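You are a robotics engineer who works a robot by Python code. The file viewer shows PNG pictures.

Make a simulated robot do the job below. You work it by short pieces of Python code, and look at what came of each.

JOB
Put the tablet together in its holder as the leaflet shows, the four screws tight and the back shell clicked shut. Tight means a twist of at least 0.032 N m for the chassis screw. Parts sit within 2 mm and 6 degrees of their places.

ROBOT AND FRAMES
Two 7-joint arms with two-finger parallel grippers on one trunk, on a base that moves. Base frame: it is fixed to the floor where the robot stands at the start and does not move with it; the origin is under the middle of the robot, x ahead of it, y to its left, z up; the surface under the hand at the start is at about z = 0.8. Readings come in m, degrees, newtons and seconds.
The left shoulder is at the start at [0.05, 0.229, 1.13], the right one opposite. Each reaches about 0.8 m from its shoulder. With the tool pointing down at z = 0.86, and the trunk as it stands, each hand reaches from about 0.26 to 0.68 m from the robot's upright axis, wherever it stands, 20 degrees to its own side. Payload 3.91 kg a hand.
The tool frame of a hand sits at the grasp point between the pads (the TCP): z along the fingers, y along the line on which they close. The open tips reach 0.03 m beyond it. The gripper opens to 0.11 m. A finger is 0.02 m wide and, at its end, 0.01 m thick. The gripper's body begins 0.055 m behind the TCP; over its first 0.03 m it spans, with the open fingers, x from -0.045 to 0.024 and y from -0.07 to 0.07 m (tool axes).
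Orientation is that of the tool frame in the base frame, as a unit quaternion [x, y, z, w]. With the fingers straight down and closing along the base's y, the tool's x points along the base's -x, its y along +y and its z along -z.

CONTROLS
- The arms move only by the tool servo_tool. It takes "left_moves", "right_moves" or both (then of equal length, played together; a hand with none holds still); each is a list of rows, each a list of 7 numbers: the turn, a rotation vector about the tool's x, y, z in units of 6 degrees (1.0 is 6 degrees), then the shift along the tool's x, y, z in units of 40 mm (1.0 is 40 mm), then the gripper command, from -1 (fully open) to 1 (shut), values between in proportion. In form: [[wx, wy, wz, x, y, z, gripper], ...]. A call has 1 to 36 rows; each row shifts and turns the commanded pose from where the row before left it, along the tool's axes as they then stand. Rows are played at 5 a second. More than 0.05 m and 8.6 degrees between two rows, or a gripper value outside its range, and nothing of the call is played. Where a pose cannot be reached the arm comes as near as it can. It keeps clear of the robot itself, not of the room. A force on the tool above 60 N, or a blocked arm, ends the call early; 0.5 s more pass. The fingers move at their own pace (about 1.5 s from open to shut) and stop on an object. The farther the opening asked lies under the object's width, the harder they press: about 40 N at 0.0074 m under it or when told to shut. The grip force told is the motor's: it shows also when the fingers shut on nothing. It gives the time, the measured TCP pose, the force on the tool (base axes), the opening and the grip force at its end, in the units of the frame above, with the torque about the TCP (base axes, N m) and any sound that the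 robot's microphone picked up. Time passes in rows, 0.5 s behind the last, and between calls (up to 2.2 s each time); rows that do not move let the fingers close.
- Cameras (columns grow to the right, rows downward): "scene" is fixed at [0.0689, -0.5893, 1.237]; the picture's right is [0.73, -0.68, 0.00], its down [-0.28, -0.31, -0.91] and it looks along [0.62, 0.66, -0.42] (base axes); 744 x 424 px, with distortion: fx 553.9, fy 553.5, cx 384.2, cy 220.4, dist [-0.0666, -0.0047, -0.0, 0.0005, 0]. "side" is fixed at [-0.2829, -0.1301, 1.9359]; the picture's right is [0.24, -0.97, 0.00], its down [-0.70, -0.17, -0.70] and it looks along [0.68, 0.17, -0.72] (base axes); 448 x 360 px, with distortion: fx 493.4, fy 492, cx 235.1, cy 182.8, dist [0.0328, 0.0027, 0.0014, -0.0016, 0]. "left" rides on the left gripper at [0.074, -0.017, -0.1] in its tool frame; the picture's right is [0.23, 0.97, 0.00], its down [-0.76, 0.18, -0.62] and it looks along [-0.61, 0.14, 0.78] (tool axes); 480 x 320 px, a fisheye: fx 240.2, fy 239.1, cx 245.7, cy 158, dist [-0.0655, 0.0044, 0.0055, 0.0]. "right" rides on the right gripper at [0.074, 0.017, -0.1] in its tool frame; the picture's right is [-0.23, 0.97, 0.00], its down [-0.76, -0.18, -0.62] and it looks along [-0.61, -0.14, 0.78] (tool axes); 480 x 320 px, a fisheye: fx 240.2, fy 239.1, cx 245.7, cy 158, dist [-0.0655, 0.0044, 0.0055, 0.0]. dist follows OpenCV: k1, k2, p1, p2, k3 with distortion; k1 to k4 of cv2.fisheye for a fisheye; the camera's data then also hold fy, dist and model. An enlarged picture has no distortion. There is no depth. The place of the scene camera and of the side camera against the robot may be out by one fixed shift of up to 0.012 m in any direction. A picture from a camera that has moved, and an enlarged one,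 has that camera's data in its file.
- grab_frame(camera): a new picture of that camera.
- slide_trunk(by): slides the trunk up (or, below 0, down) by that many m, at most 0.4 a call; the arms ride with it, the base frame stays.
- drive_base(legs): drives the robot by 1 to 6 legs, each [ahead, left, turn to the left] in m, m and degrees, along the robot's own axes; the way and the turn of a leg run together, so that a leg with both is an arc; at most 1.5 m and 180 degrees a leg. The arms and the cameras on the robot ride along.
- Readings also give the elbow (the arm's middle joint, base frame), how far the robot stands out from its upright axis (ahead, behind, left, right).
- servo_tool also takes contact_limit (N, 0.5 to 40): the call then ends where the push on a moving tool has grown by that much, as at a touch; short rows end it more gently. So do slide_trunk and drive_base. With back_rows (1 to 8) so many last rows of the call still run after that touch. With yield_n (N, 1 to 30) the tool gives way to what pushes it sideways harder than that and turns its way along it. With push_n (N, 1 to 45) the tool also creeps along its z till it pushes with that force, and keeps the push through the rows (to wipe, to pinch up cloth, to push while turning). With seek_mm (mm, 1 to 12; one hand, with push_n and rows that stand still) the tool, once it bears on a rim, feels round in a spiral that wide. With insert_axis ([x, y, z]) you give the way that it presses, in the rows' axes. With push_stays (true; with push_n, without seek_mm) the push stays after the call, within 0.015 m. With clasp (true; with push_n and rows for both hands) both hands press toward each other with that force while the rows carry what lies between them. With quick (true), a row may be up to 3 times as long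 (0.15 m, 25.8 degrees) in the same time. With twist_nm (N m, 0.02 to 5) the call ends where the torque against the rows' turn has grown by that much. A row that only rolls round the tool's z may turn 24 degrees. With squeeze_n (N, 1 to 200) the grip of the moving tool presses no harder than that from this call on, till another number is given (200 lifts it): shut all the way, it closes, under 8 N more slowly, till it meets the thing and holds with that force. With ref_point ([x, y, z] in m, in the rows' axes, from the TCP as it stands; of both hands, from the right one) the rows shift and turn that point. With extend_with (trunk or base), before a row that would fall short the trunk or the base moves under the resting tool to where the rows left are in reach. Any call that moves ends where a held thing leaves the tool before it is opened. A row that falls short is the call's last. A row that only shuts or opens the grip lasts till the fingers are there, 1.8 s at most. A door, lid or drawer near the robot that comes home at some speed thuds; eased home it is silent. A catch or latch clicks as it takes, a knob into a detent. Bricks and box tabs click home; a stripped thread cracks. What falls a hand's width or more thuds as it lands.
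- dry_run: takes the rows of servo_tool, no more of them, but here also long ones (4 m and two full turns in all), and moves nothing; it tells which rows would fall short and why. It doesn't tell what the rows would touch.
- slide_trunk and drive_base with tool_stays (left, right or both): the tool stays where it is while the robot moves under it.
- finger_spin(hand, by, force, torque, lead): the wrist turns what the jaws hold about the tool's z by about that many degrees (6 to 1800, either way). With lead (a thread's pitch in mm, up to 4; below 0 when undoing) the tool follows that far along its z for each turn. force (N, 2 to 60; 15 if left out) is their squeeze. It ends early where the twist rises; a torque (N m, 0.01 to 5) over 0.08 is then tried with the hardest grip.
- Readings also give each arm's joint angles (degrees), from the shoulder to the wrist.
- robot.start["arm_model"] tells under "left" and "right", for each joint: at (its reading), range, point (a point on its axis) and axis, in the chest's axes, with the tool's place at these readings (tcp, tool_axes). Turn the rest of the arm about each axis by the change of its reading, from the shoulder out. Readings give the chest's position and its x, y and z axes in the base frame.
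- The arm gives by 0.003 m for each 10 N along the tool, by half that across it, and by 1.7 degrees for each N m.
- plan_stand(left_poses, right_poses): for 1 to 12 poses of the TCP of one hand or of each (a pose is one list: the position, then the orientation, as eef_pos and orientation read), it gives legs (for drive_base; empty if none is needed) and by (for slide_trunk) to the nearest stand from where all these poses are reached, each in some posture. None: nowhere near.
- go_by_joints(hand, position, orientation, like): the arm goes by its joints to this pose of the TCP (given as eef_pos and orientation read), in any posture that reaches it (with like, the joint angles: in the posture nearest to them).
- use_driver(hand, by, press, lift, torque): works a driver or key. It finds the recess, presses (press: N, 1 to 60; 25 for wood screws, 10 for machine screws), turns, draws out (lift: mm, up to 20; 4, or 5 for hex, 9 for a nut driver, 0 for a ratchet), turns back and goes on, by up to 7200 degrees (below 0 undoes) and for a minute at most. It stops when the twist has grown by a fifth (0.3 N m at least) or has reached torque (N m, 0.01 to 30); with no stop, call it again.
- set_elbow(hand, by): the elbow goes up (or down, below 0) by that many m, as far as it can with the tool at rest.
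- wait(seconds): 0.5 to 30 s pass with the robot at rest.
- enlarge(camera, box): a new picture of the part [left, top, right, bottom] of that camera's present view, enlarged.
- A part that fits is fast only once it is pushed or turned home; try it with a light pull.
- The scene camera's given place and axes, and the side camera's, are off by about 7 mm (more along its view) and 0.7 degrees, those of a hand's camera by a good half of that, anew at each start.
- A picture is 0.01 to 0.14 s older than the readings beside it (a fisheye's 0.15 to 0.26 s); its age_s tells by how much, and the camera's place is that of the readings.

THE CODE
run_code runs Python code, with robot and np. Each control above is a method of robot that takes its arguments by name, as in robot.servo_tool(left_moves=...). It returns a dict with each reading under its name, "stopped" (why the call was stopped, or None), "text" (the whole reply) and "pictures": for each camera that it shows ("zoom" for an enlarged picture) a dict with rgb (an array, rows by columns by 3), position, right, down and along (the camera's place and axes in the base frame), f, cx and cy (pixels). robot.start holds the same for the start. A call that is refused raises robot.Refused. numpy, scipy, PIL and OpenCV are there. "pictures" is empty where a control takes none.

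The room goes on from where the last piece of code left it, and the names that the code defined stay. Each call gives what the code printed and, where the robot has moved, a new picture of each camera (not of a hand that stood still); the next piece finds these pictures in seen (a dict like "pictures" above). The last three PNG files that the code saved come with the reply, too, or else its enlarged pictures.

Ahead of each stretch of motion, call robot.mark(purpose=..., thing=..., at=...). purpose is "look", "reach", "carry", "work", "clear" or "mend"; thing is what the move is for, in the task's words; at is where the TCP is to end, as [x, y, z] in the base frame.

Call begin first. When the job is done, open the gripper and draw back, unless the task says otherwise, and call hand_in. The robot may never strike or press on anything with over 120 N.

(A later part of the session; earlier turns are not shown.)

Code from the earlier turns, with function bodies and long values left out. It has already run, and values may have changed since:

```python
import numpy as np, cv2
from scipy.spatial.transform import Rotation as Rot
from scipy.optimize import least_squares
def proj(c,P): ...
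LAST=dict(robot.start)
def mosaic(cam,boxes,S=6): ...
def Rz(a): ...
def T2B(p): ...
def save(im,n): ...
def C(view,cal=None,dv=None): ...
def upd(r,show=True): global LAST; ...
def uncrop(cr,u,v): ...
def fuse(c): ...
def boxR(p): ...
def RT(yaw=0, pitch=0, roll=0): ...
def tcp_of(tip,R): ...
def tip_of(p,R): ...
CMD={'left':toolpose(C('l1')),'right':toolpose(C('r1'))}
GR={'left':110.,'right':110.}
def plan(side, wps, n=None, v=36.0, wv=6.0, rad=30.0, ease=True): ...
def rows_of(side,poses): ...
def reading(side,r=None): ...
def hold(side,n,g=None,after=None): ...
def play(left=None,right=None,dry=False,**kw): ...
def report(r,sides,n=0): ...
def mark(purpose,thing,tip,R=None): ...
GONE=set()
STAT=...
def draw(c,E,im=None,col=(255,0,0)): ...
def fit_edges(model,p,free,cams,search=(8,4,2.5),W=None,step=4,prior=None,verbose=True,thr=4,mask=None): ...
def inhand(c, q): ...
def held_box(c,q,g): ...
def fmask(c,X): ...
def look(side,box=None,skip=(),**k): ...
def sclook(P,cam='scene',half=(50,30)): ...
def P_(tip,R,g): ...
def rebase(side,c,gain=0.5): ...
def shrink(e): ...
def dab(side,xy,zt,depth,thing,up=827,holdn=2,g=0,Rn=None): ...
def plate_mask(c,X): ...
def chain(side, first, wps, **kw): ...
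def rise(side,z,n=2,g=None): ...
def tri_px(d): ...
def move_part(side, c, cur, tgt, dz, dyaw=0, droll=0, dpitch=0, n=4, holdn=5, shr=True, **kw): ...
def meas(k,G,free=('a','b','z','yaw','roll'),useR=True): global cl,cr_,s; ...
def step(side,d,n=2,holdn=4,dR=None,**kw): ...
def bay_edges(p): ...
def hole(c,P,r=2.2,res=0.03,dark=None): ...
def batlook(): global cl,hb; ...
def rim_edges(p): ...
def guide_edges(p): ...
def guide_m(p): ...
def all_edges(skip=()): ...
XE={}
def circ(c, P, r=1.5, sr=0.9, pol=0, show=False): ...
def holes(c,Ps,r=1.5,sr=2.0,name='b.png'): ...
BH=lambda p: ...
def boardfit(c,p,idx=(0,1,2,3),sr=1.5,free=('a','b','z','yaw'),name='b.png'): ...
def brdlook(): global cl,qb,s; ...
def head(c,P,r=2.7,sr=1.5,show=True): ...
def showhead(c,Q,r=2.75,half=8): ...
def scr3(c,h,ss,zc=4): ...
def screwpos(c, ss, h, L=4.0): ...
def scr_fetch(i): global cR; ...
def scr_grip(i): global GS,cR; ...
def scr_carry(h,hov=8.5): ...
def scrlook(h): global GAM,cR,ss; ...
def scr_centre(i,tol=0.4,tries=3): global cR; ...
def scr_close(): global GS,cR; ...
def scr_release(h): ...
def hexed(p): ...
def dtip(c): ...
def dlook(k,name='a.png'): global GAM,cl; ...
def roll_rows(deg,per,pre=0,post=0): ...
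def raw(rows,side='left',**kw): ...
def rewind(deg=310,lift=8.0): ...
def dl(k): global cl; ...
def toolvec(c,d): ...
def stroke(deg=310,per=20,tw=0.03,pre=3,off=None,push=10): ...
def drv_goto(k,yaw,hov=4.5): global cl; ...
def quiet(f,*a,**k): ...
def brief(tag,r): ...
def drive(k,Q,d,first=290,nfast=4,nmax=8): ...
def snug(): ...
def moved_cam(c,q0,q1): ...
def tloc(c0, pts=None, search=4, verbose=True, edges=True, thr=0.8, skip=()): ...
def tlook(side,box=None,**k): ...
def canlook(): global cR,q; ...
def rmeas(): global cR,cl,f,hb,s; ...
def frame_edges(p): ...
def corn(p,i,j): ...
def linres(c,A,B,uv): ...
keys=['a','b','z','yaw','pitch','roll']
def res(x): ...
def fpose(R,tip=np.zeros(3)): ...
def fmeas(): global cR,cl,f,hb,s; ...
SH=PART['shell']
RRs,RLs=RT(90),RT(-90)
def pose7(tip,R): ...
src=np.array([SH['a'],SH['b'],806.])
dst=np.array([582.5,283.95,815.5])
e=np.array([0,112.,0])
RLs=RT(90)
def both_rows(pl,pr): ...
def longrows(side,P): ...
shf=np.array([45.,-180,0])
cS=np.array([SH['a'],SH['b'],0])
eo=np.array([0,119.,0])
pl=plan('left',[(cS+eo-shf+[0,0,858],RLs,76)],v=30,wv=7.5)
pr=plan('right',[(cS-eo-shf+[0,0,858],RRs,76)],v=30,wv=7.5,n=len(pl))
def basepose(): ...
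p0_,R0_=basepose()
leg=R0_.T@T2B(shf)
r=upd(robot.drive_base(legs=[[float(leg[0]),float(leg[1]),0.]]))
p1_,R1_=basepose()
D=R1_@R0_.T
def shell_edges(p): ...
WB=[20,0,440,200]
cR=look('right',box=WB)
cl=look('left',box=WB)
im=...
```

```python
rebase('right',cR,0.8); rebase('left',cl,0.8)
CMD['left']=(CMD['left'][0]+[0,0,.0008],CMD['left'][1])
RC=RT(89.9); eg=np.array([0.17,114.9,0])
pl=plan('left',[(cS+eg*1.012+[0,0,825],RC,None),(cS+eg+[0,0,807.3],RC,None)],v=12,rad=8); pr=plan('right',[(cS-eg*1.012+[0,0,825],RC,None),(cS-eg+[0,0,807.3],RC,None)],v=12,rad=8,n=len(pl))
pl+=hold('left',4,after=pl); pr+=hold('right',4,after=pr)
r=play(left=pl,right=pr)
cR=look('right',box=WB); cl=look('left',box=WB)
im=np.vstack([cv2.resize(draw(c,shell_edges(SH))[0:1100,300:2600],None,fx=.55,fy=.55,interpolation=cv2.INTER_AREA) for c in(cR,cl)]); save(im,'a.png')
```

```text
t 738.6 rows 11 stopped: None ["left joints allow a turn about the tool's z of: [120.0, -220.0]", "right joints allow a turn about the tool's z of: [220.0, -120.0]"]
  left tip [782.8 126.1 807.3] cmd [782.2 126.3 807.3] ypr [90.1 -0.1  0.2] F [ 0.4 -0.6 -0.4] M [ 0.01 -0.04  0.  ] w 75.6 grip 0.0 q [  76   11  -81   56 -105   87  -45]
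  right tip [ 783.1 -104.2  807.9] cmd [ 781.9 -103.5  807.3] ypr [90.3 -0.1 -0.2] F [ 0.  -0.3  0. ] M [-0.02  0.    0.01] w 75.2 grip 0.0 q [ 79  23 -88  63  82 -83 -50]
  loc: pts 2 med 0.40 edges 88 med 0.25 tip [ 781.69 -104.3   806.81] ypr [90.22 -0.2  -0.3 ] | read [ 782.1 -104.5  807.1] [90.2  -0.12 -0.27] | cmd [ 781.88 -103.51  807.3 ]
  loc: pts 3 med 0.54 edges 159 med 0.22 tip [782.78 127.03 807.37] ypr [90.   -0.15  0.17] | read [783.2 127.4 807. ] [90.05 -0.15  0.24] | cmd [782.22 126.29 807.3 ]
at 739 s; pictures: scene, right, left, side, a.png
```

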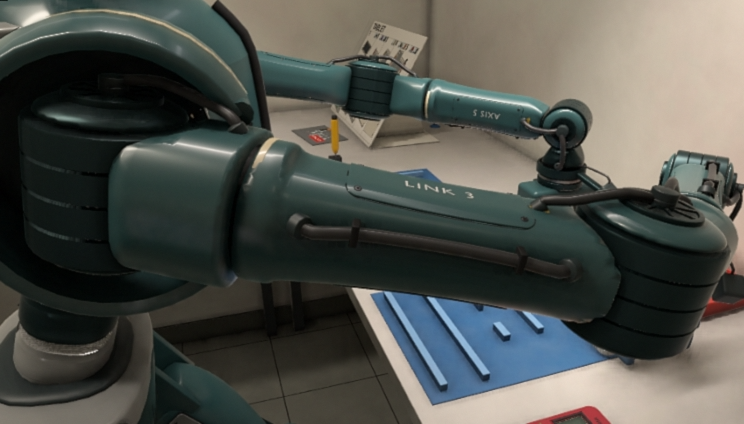

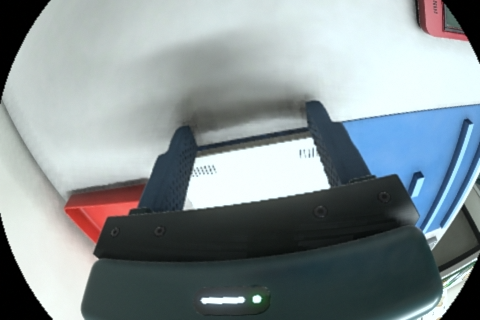

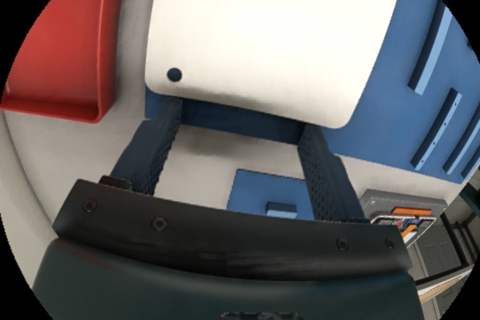

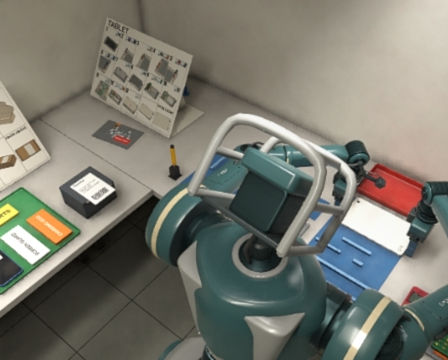

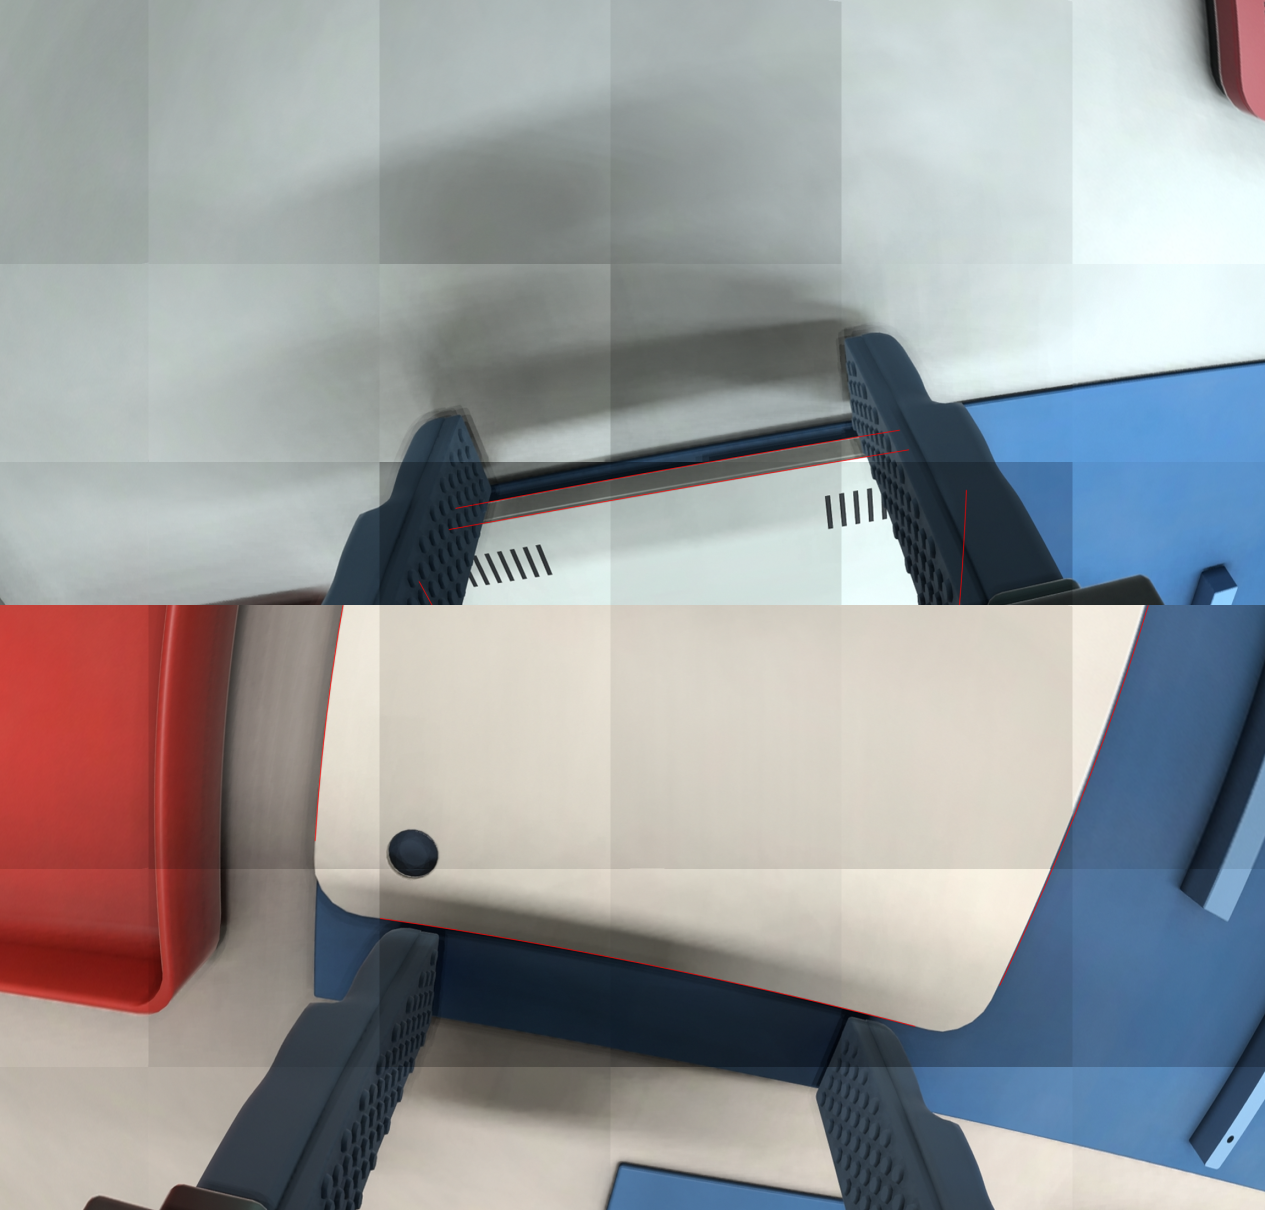

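```python
tl,tr=tip_of(*CMD['left']),tip_of(*CMD['right'])
pl=[P_(tl+np.array([-.2,-3.3,-.5])*f_,RC,76) for f_ in(.35,.7,.92,1)]; pr=[P_(tr+np.array([.1,3.3,-.2])*f_,RC,76) for f_ in(.35,.7,.92,1)]
r=play(left=pl,right=pr)
def refp():
    pR,RR_=reading('right',LAST); pL,_=reading('left',LAST); return [float(x) for x in RR_.T@((pL-pR)/2)]
print(refp())
r=play(left=hold('left',8),right=hold('right',8),clasp=True,push_n=8,ref_point=refp()); print(r['text'])
cR=look('right',box=WB); cl=look('left',box=WB)
sh=fit_edges(shell_edges,SH,['a','b','yaw'],[cR,cl],search=(8,4,3),mask=fmask,step=8)
im=np.vstack([cv2.resize(draw(c,shell_edges(sh))[0:1100,300:2600],None,fx=.55,fy=.55,interpolation=cv2.INTER_AREA) for c in(cR,cl)]); save(im,'a.png')
```

```text
t 740.4 rows 4 stopped: None ["left joints allow a turn about the tool's z of: [120.0, -220.0]", "right joints allow a turn about the tool's z of: [220.0, -120.0]"]
  left tip [781.4 123.7 805.4] cmd [782.  123.  806.8] ypr [90.  -0.1  0.2] F [-0.3  3.1  0.1] M [ 0.08  0.   -0.11] w 75.8 grip 0.2 q [  76   11  -82   56 -105   87  -45]
  right tip [782.5 -99.4 807. ] cmd [ 782.  -100.2  807.1] ypr [90.   0.2  0.1] F [-0.  -3.6  0.9] M [-0.09  0.03  0.08] w 75.2 grip 0.1 q [ 79  22 -88  62  82 -83 -50]
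[-0.11144036270923224, 0.0005183612042811081, 0.0004264515173589383]
t 742.4 rows 8 stopped: None ["left joints allow a turn about the tool's z of: [120.0, -220.0]", "right joints allow a turn about the tool's z of: [220.0, -120.0]"]
  left tip [781.3 123.5 805.3] cmd [782.  123.  806.8] ypr [90.1 -0.7  0.4] F [ 0.8 10.   1.6] M [ 0.23  0.08 -0.09] w 75.8 grip 0.2 q [  76   10  -82   55 -105   87  -45]
  right tip [782.5 -99.6 807.1] cmd [ 782.  -100.2  807.1] ypr [90.   0.6  0.1] F [-0.  -8.7  0.4] M [-0.16  0.02  0.17] w 75.2 grip 0.4 q [ 79  22 -88  62  82 -83 -50]
time: 742.4
left_eef_pos: [0.7628, -0.21, 0.8351]
left_orientation: [-0.543, 0.84, 0.006, 0.003]
left_wrist_force: [4.9, 8.8, 1.6]
left_mean force: [2.97, 6.45, 0.44]
left_torque: [0.24, -0.02, -0.09]
left_width: 0.0758
left_grasp_force: 0.2
left_joint angles: [75.6, 10.3, -81.8, 55.1, -105.1, 87.1, -45.0]
left_elbow: [0.6393, 0.0547, 1.0525]
right_eef_pos: [0.672, -0.4131, 0.8369]
right_orientation: [-0.542, 0.84, -0.002, -0.005]
right_wrist_force: [-3.6, -7.9, 0.4]
right_mean force: [-3.12, -6.18, 0.74]
right_torque: [-0.14, 0.09, 0.17]
right_width: 0.0752
right_grasp_force: 0.4
right_joint angles: [78.8, 21.7, -88.3, 61.6, 81.6, -83.3, -50.3]
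right_elbow: [0.3832, -0.4723, 1.0643]
left joints allow a turn about the tool's z of: [120.0, -220.0]
right joints allow a turn about the tool's z of: [220.0, -120.0]
trunk travel left (down, up): [-0.343, 0.16]
robot x, y, heading: [0.2093, -0.0325, -24.5]
stands out: [0.636, 0.295, 0.332, 0.389]
chest position: [0.2108, -0.0326, 1.1228]
chest axes: [[0.9069, -0.4213, 0.0002], [0.4213, 0.9069, -0.0001], [-0.0001, 0.0002, 1.0]]
  loc: pts 4 med 0.33 edges 88 med 0.28 tip [ 781.98 -100.33  807.2 ] ypr [90.03  0.5   0.07] | read [782.6 -99.8 807.5] [90.02  0.57  0.08] | cmd [ 781.98 -100.21  807.1 ]
  loc: pts 3 med 0.83 edges 149 med 0.22 tip [782.37 123.02 805.9 ] ypr [89.99 -0.71  0.33] | read [782.1 124.  805.5] [90.17 -0.73  0.31] | cmd [782.02 122.99 806.8 ]
{'a': 782.64, 'b': 11.39, 'yaw': -0.08, 'med': 0.19, 'n': 204}
at 742 s; pictures: scene, right, left, side, a.png
```

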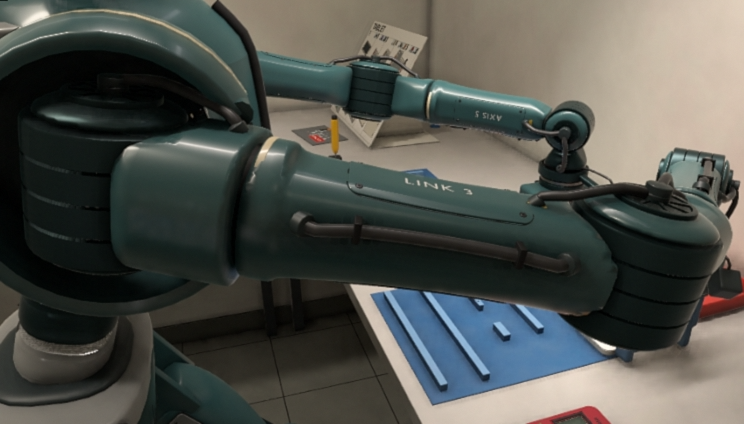

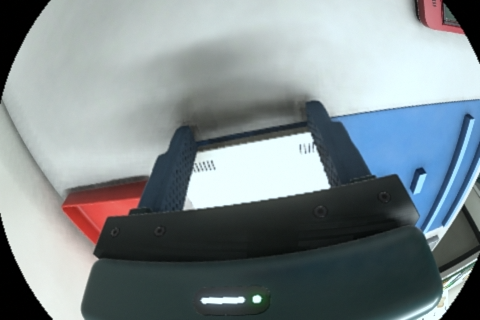

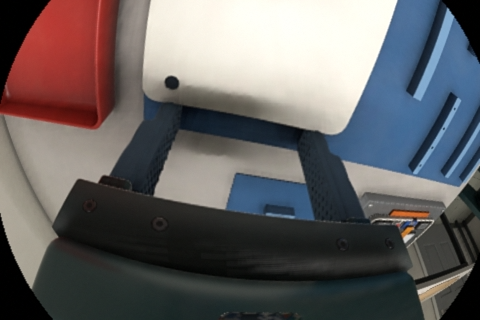

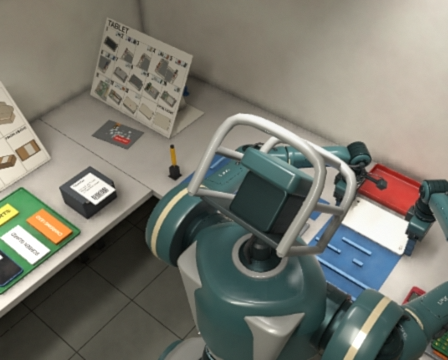

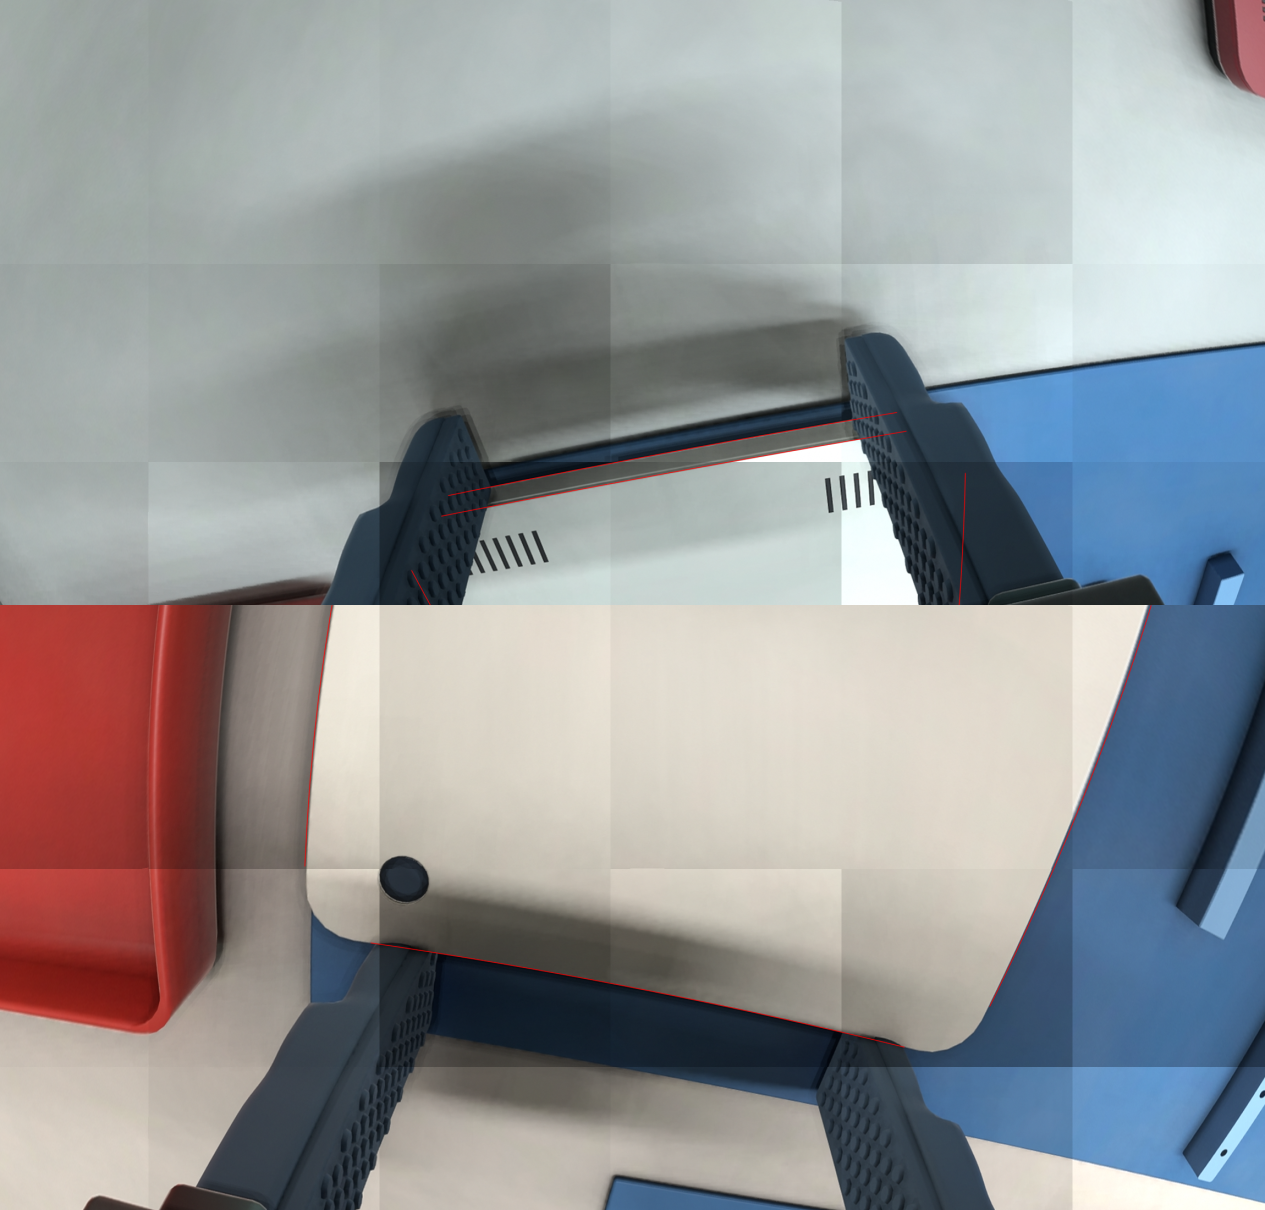

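```python
SH['held']=1; shq=dict(sh); GL_,GR_=inhand(cl,shq),inhand(cR,shq)
mark('carry','back shell',dst-e,RC)
def duo(offs,holdn=0,push=9,dyaw=None,**kw):
    # offs: shifts of the shell (mm, table axes) from where it stands, one per row
    t={s_:tip_of(*CMD[s_]) for s_ in CMD}; P={s_:[P_(t[s_]+np.array(o,float),CMD[s_][1],GR[s_]) for o in offs] for s_ in CMD}
    for s_ in P: P[s_]+=hold(s_,holdn,after=P[s_])
    return play(left=P['left'],right=P['right'],clasp=True,push_n=push,ref_point=refp(),**kw)
def smeas(name='a.png',free=('a','b','z','yaw','pitch','roll')):
    global cR,cl,sh
    cR=look('right',box=WB); cl=look('left',box=WB)
    h1,h2=held_box(cR,shq,GR_),held_box(cl,shq,GL_)
    for h in(h1,h2): print('   model',{k:round(float(h[k]),2) for k in keys})
    h={**shq,**{k:float(h1[k]+h2[k])/2 for k in keys}}; h['roll']=float(np.degrees(np.arctan2((cl['tip'][2]-cR['tip'][2])-(-1.3),223.3)))
    sh=fit_edges(shell_edges,h,list(free),[cR,cl],search=(10,5,3),mask=fmask,step=8,prior=dict(z=.4,pitch=.4,roll=.3))
    im=np.vstack([cv2.resize(draw(c,shell_edges(sh))[0:1100,300:2600],None,fx=.55,fy=.55,interpolation=cv2.INTER_AREA) for c in(cR,cl)]); save(im,name)
r=duo([[0,0,z] for z in(1,3,6,10,15,20,24.5,27,28)],holdn=3)
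smeas()
```

```text
t 745.3 rows 12 stopped: None ["left joints allow a turn about the tool's z of: [120.0, -220.0]", "right joints allow a turn about the tool's z of: [220.0, -120.0]"]
  left tip [782.7 122.7 834.8] cmd [782.  123.  834.8] ypr [90.  -0.6  0.3] F [-0.6  8.7  0.6] M [ 0.21  0.04 -0.11] w 75.8 grip 0.3 q [  78   11  -81   57 -104   90  -44]
  right tip [782.6 -99.7 834.5] cmd [ 782.  -100.2  835.1] ypr [90.   0.6 -0. ] F [ 0.7 -8.  -0.5] M [-0.2  -0.04  0.11] w 75.2 grip 0.2 q [ 81  22 -87  64  82 -86 -50]
  loc: pts 0 med 0.00 edges 16 med 0.24 tip [783.04 -99.67 833.55] ypr [89.97  0.57 -0.11] | read [782.9 -99.7 833.9] [89.99  0.55 -0.1 ] | cmd [ 781.98 -100.21  835.1 ]
  loc: pts 3 med 0.67 edges 221 med 0.14 tip [782.99 123.36 833.72] ypr [90.09 -0.62  0.14] | read [782.4 123.2 834.4] [90.04 -0.69  0.24] | cmd [782.02 122.99 834.8 ]
   model {'a': 783.8, 'b': 12.07, 'z': 839.33, 'yaw': -0.14, 'pitch': -0.18, 'roll': -0.07}
   model {'a': 783.42, 'b': 11.75, 'z': 841.11, 'yaw': 0.01, 'pitch': -0.19, 'roll': -0.09}
{'a': 784.11, 'b': 11.74, 'z': 840.42, 'yaw': 0.14, 'pitch': 0.26, 'roll': 0.3, 'med': 0.27, 'n': 207}
at 745 s; pictures: scene, right, left, side, a.png
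```

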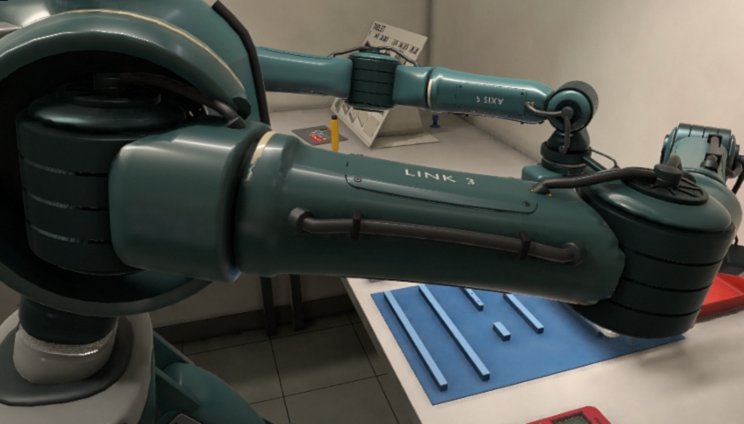

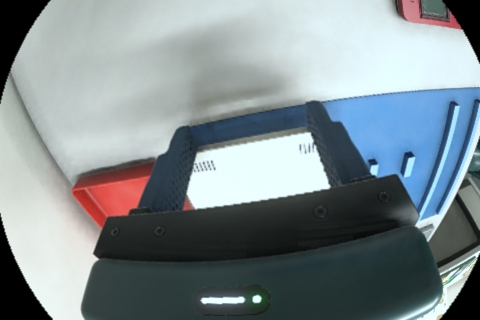

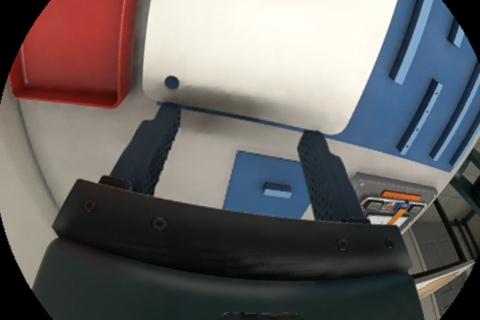

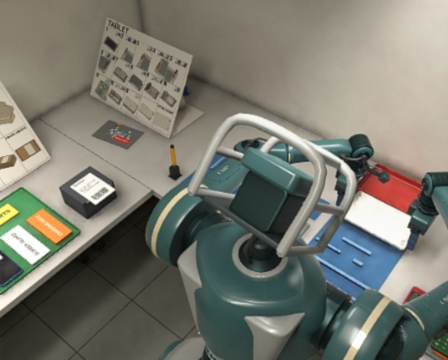

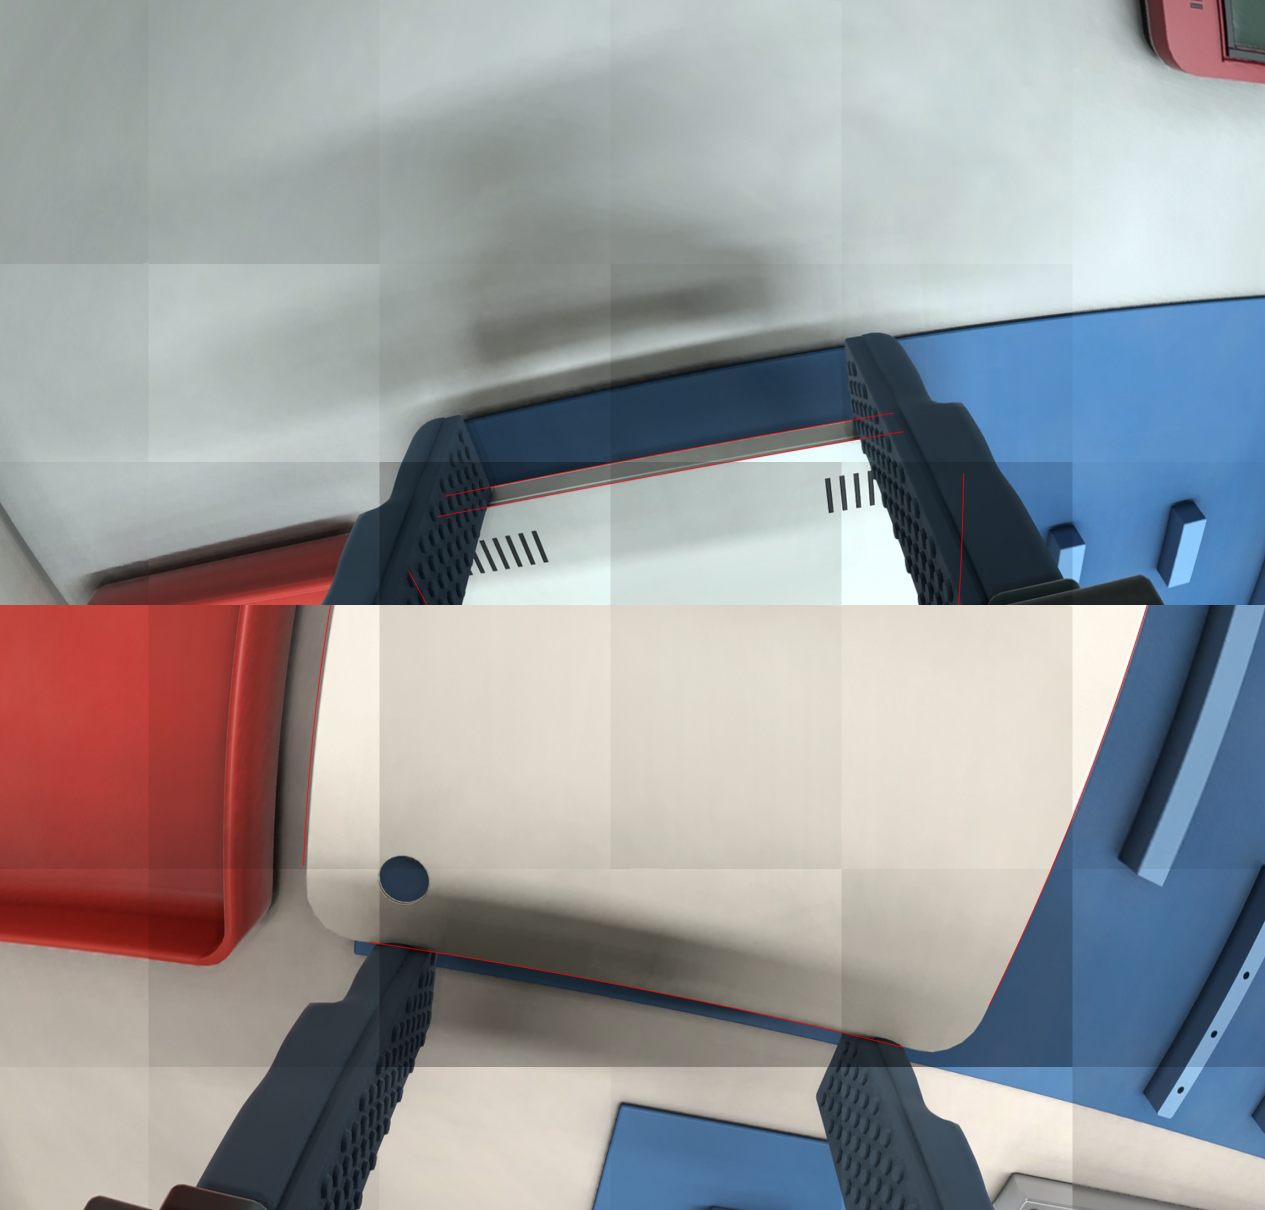

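```python
n=30; tt_=(np.arange(n)+1)/n; vel=np.minimum(1,np.minimum((np.arange(n)+.5)/6,(n-np.arange(n)-.5)/7)); sq=np.cumsum(vel)/vel.sum()
D_=np.array([582.5-782.64,283.95-11.39,0])
offs=[D_*x+[0,0,7*np.sin(np.pi*x)-1.5*x] for x in sq]
r=duo(offs,holdn=5,push=11)
smeas()
```

```text
t 752.7 rows 35 stopped: None ["left joints allow a turn about the tool's z of: [130.0, -210.0]", "right joints allow a turn about the tool's z of: [180.0, -160.0]"]
  left tip [581.8 346.4 832.3] cmd [581.9 395.6 833.3] ypr [90.5  1.1  0.3] F [-0.   8.1 -1.6] M [-0.84 -0.02  0.15] w 75.7 grip 0.0 q [  67   70  -78  120 -100   85  -39]
  right tip [583.5 225.9 833.7] cmd [581.8 172.4 833.6] ypr [89.6 -1.7 -0.1] F [ 0.7 -8.4  1.2] M [ 1.04 -0.04 -0.11] w 75.2 grip 0.0 q [ 76 -15 -87  72  75 -90  -4]
  loc: pts 3 med 0.47 edges 197 med 0.61 tip [584.23 224.06 832.93] ypr [89.64 -1.75 -0.16] | read [584.  225.3 833.7] [89.64 -1.72 -0.05] | cmd [581.84 172.35 833.6 ]
  loc: pts 0 med 0.00 edges 404 med 0.53 tip [582.22 345.47 833.27] ypr [90.6   1.08  0.23] | read [582.8 346.5 832.7] [90.58  1.05  0.28] | cmd [581.88 395.55 833.3 ]
   model {'a': 585.63, 'b': 335.46, 'z': 843.22, 'yaw': -0.48, 'pitch': -0.22, 'roll': 2.25}
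   model {'a': 583.64, 'b': 234.13, 'z': 843.96, 'yaw': 0.52, 'pitch': -0.09, 'roll': -1.79}
{'a': 584.62, 'b': 283.91, 'z': 843.52, 'yaw': 0.62, 'pitch': 0.1, 'roll': -0.71, 'med': 0.55, 'n': 115}
at 753 s; pictures: scene, right, left, side, a.png
```

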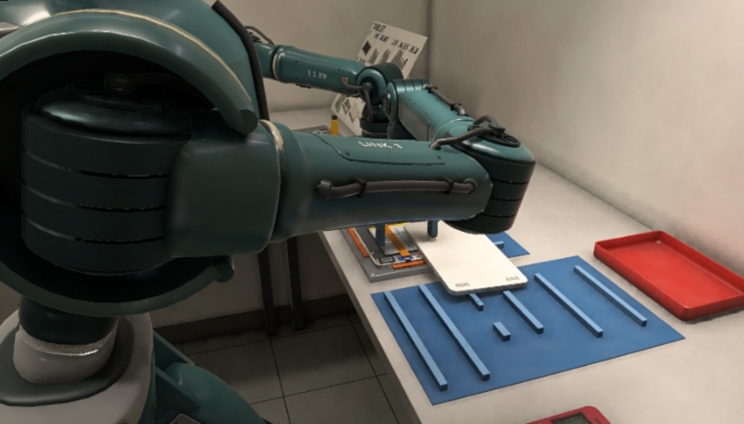

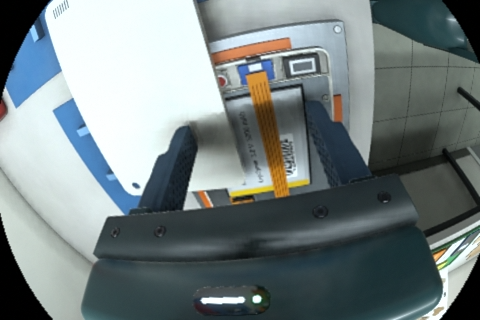

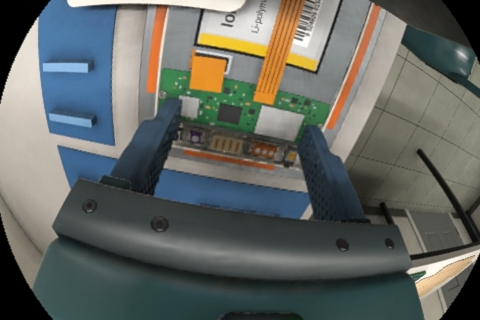

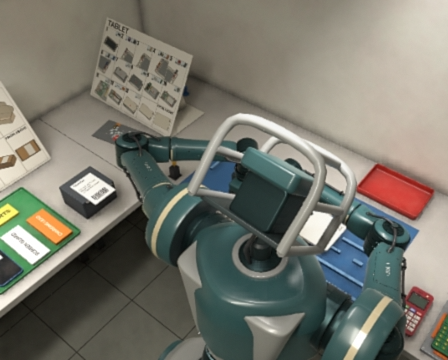

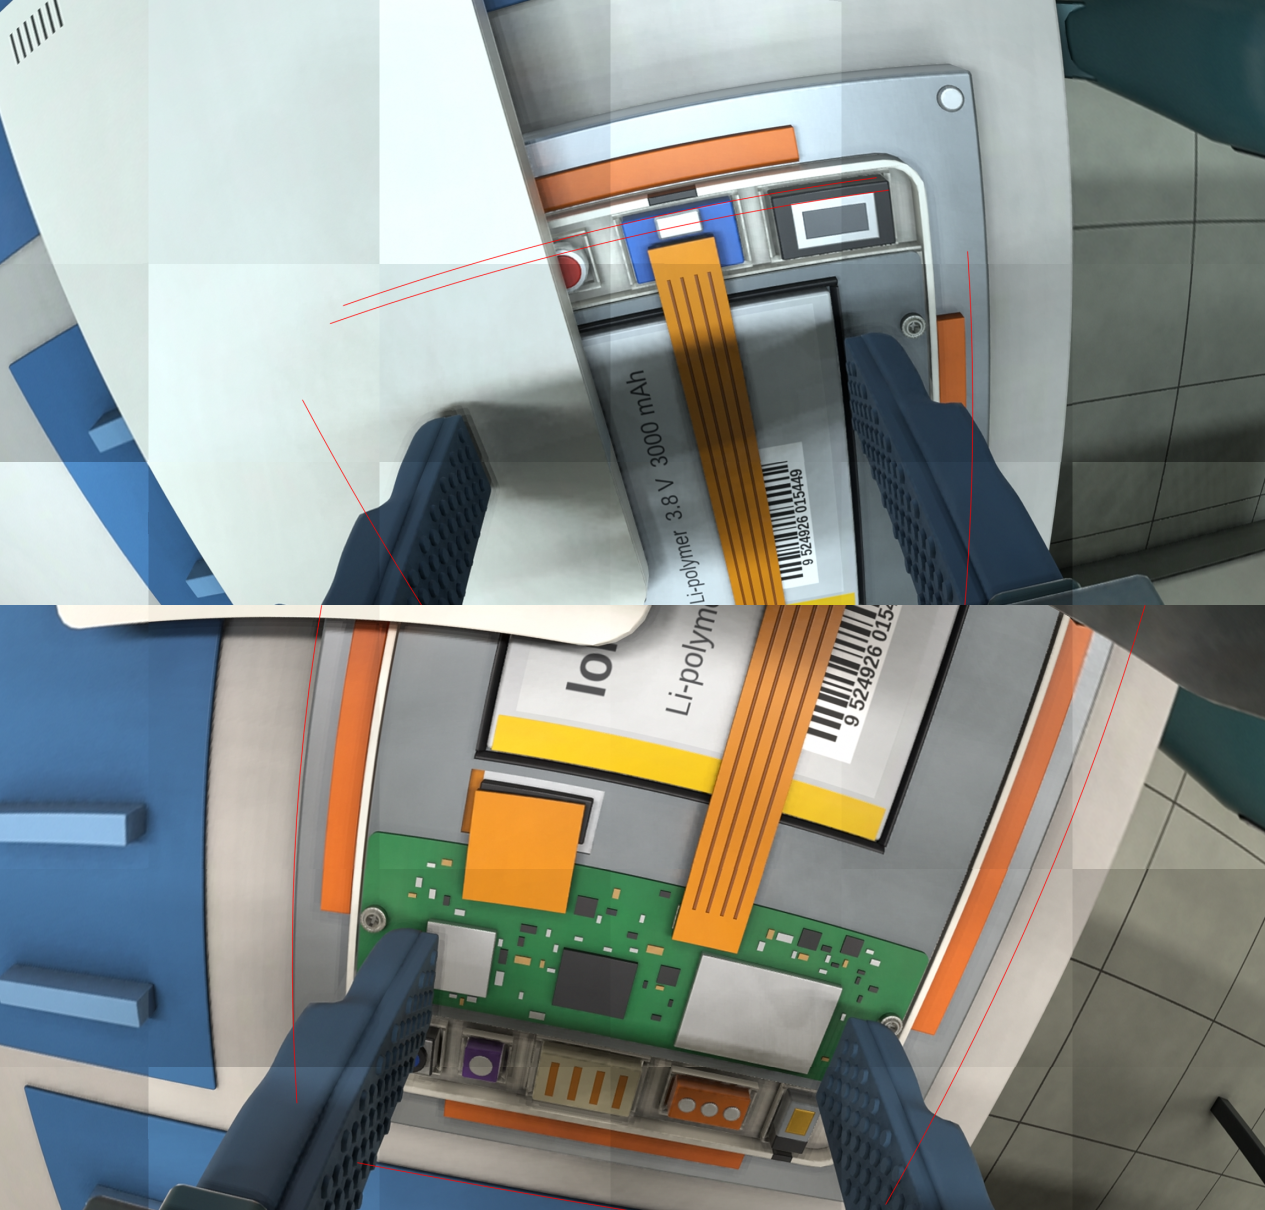

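```python
print(r['text'])
s=sclook([650,180,820],half=(110,60))
u,v=proj(s,T2B([650,180,820])).astype(int); save(cv2.resize(s['rgb'][v-330:v+360,u-640:u+640],None,fx=1.1,fy=1.1,interpolation=cv2.INTER_CUBIC),'a.png')
mR=fuse(mosaic('right',[[0,0,480,230]])); cRf={**cR,'rgb':mR['rgb'],'ok':mR['ok']}
save(cv2.resize(cRf['rgb'][:1400],None,fx=.5,fy=.5,interpolation=cv2.INTER_AREA),'b.png')
sd=C(mosaic('side',[[250,140,420,290]])); save(sd['rgb'][140*6:290*6,250*6:420*6],'c.png')
```

```text
time: 752.7
left_eef_pos: [0.6732, 0.0761, 0.8621]
left_orientation: [-0.546, 0.838, -0.003, -0.009]
left_wrist_force: [3.3, 7.4, -1.6]
left_mean force: [2.37, 5.95, -1.12]
left_torque: [-0.77, 0.33, 0.15]
left_width: 0.0757
left_grasp_force: 0.0
left_joint angles: [67.0, 69.7, -77.6, 120.0, -100.5, 85.2, -39.1]
left_elbow: [0.5775, 0.3616, 1.0763]
right_eef_pos: [0.6243, -0.0355, 0.8635]
right_orientation: [-0.539, 0.842, 0.007, 0.013]
right_wrist_force: [-2.8, -8.0, 1.2]
right_mean force: [-2.34, -5.71, 1.06]
right_torque: [0.93, -0.46, -0.11]
right_width: 0.0752
right_grasp_force: 0.0
right_joint angles: [75.5, -14.6, -87.3, 71.5, 74.8, -89.9, -4.5]
right_elbow: [0.4593, -0.295, 1.0511]
left joints allow a turn about the tool's z of: [130.0, -210.0]
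right joints allow a turn about the tool's z of: [180.0, -160.0]
trunk travel left (down, up): [-0.343, 0.16]
robot x, y, heading: [0.2093, -0.0325, -24.5]
stands out: [0.434, 0.295, 0.578, 0.295]
chest position: [0.211, -0.0327, 1.1228]
chest axes: [[0.9069, -0.4214, 0.0], [0.4214, 0.9069, 0.0], [0.0, 0.0, 1.0]]
at 753 s; pictures: a.png, b.png, c.png
```

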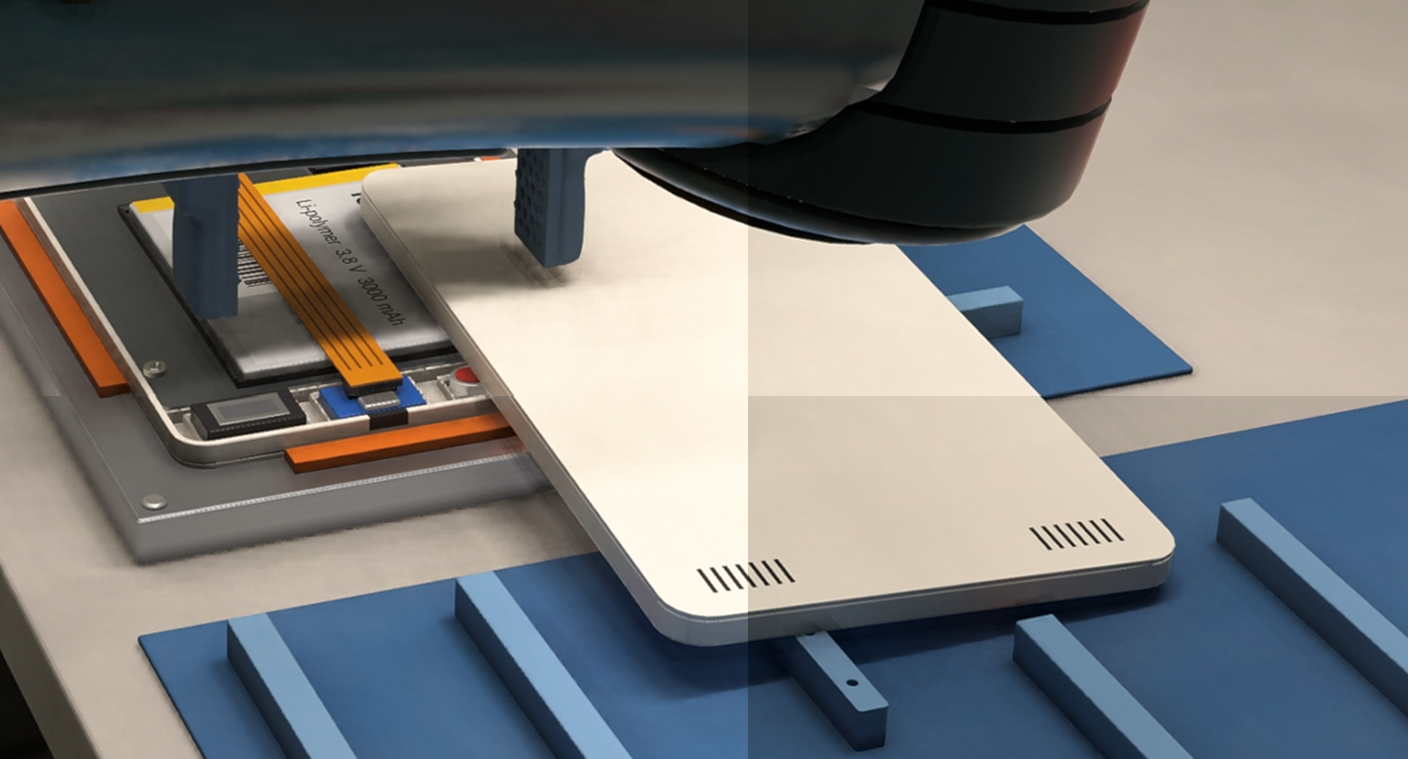

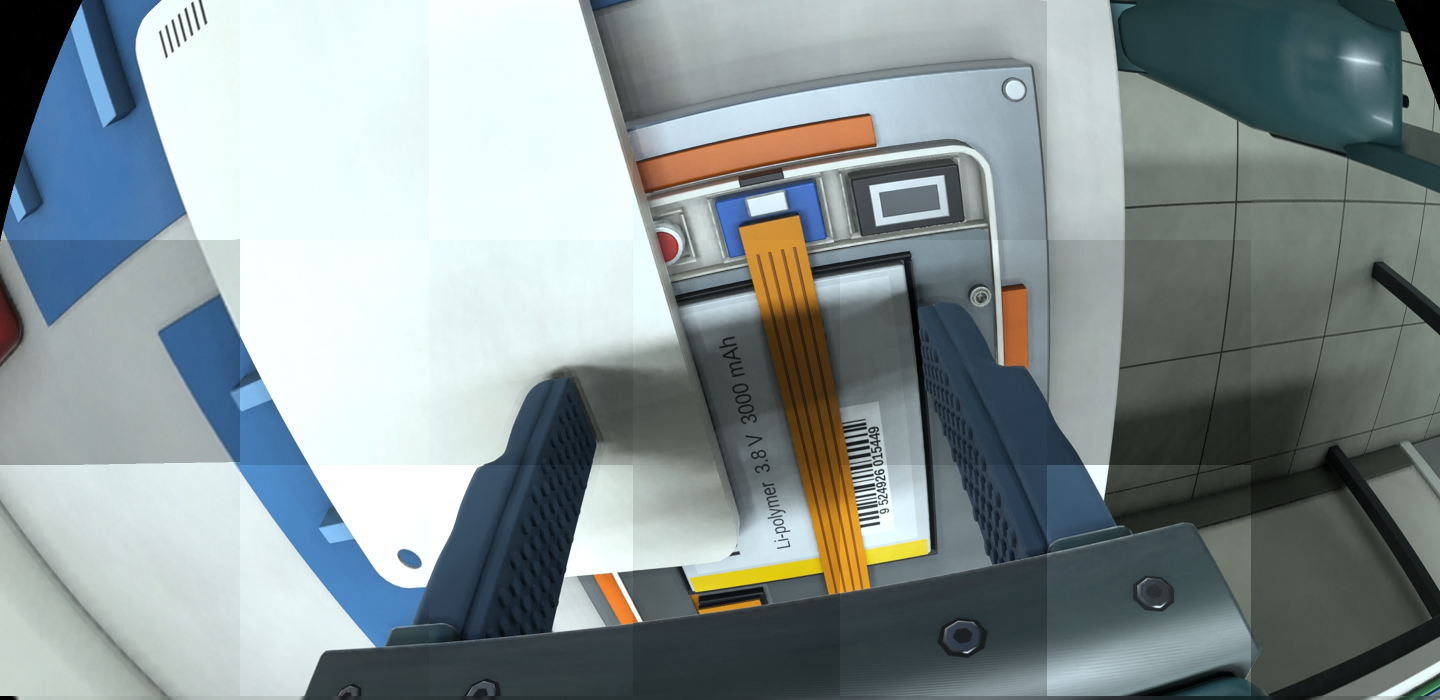

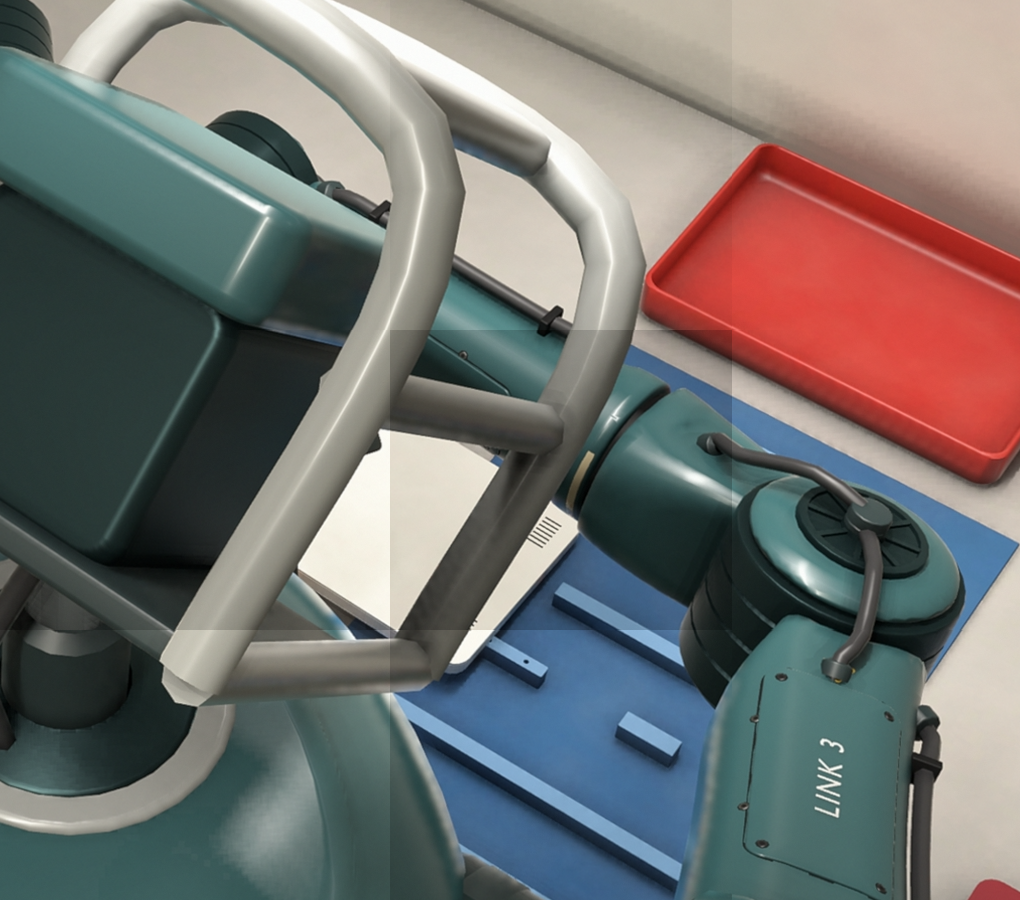

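```python
crS=(u-640,v-330,1.1); crR=(0,0,.5)
L_=[(s,crS,(-1,-1),(-1,1),(370,205)),(s,crS,(-1,-1),(-1,1),(650,587)),(s,crS,(-1,-1),(1,-1),(720,614)),(s,crS,(-1,-1),(1,-1),(1140,560)),(s,crS,(1,-1),(1,1),(1160,517)),(s,crS,(1,-1),(1,1),(910,255)),(s,crS,(-1,1),(1,1),(420,163)),
    (cRf,crR,(-1,1),(1,1),(580,576)),(cRf,crR,(-1,1),(1,1),(700,564)),(cRf,crR,(1,-1),(1,1),(360,565)),(cRf,crR,(1,-1),(1,1),(186,215))]
def lres(c,A,B,uv):
    P=proj(c,T2B(np.linspace(A,B,200))); i=np.argmin(np.linalg.norm(P-uv,axis=1)); i=min(i,198); d=(P[i+1]-P[i])/np.linalg.norm(P[i+1]-P[i]); return d[0]*(uv-P[i])[1]-d[1]*(uv-P[i])[0]
def res(x):
    p={**shq,**dict(zip(keys,x))}; return [lres(c,corn(p,*i),corn(p,*j),uncrop(cr,*uv)) for c,cr,i,j,uv in L_]
sol=least_squares(res,[660,175,822,0,3,3],diff_step=1e-4,x_scale=1); print(sol.x.round(2),np.round(sol.fun,1))
sh={**shq,**dict(zip(keys,map(float,sol.x)))}
def m2(c,X):
    m=fmask(c,X) if c['cam'] in('left','right') else np.zeros(len(X),bool)
    return m
sh=fit_edges(shell_edges,sh,keys,[s,cRf,cl,sd],search=(8,4,3),mask=fmask,step=8)
for i,j in((-1,-1),(1,-1),(-1,1),(1,1)): print(i,j,corn(sh,i,j).round(1))
im=draw(s,shell_edges(sh)); save(cv2.resize(im[v-330:v+360,u-640:u+640],None,fx=1.0,fy=1.0,interpolation=cv2.INTER_CUBIC),'a.png')
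save(cv2.resize(draw(cRf,shell_edges(sh))[:1400],None,fx=.5,fy=.5,interpolation=cv2.INTER_AREA),'b.png')
print({k:{x:round(v_[x],1) for x in('a','b','z','la','lb','h') if x in v_} for k,v_ in STAT.items()}); print(list(XE))
```

```text
[657.25 176.8  824.91  -1.     3.14   3.1 ] [-5.2  4.6 -1.9 -0.3  1.8 -1.9  1.2 -0.3  1.   7.4 -6.5]
{'a': 658.57, 'b': 179.16, 'z': 822.72, 'yaw': -0.46, 'pitch': 4.06, 'roll': 2.85, 'med': 0.39, 'n': 520}
-1 -1 [595.8  78.1 822. ]
1 -1 [719.   77.1 813.3]
-1 1 [598.2 281.2 832.1]
1 1 [721.3 280.3 823.4]
{'rail1': {'a': 517.4, 'b': 23.9, 'z': 811.4, 'la': 8.8, 'lb': 199.8, 'h': 9.5}, 'rail2': {'a': 569.5, 'b': 23.8, 'z': 811.4, 'la': 8.8, 'lb': 199.7, 'h': 9.4}, 'rail3': {'a': 627.6, 'b': 88.9, 'z': 811.7, 'la': 7.1, 'lb': 80.0, 'h': 9.9}, 'mat1': {'a': 664.4, 'b': 24.1, 'z': 801.2, 'la': 333.8, 'lb': 230.0, 'h': 1}, 'mat2': {'a': 629.4, 'b': 510.8, 'z': 796.5, 'la': 280.6, 'lb': 175.1, 'h': 1}, 'mat3': {'a': 738.3, 'b': 287.0, 'z': 800.4, 'la': 81.0, 'lb': 236.7, 'h': 1}, 'plate': {'a': 582.8, 'b': 283.8, 'z': 812.0, 'la': 150.6, 'lb': 230.4, 'h': 11}, 'glass': {'a': 582.9, 'b': 284.2, 'z': 812.8, 'la': 93.2, 'lb': 151.8, 'h': 0.1}, 'gN': {'a': 519.0, 'b': 283.6, 'z': 817.7, 'la': 7.8, 'lb': 118.7, 'h': 3.5}, 'gF': {'a': 647.4, 'b': 284.1, 'z': 814.7, 'la': 7.3, 'lb': 120.1, 'h': 1.2}, 'gL': {'a': 583.8, 'b': 390.3, 'z': 811.0, 'la': 71.3, 'lb': 6.6, 'h': 1.7}, 'gR': {'a': 583.0, 'b': 180.8, 'z': 814.4, 'la': 72.0, 'lb': 9.4, 'h': 2.8}}
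[]
at 753 s; pictures: a.png, b.png
```

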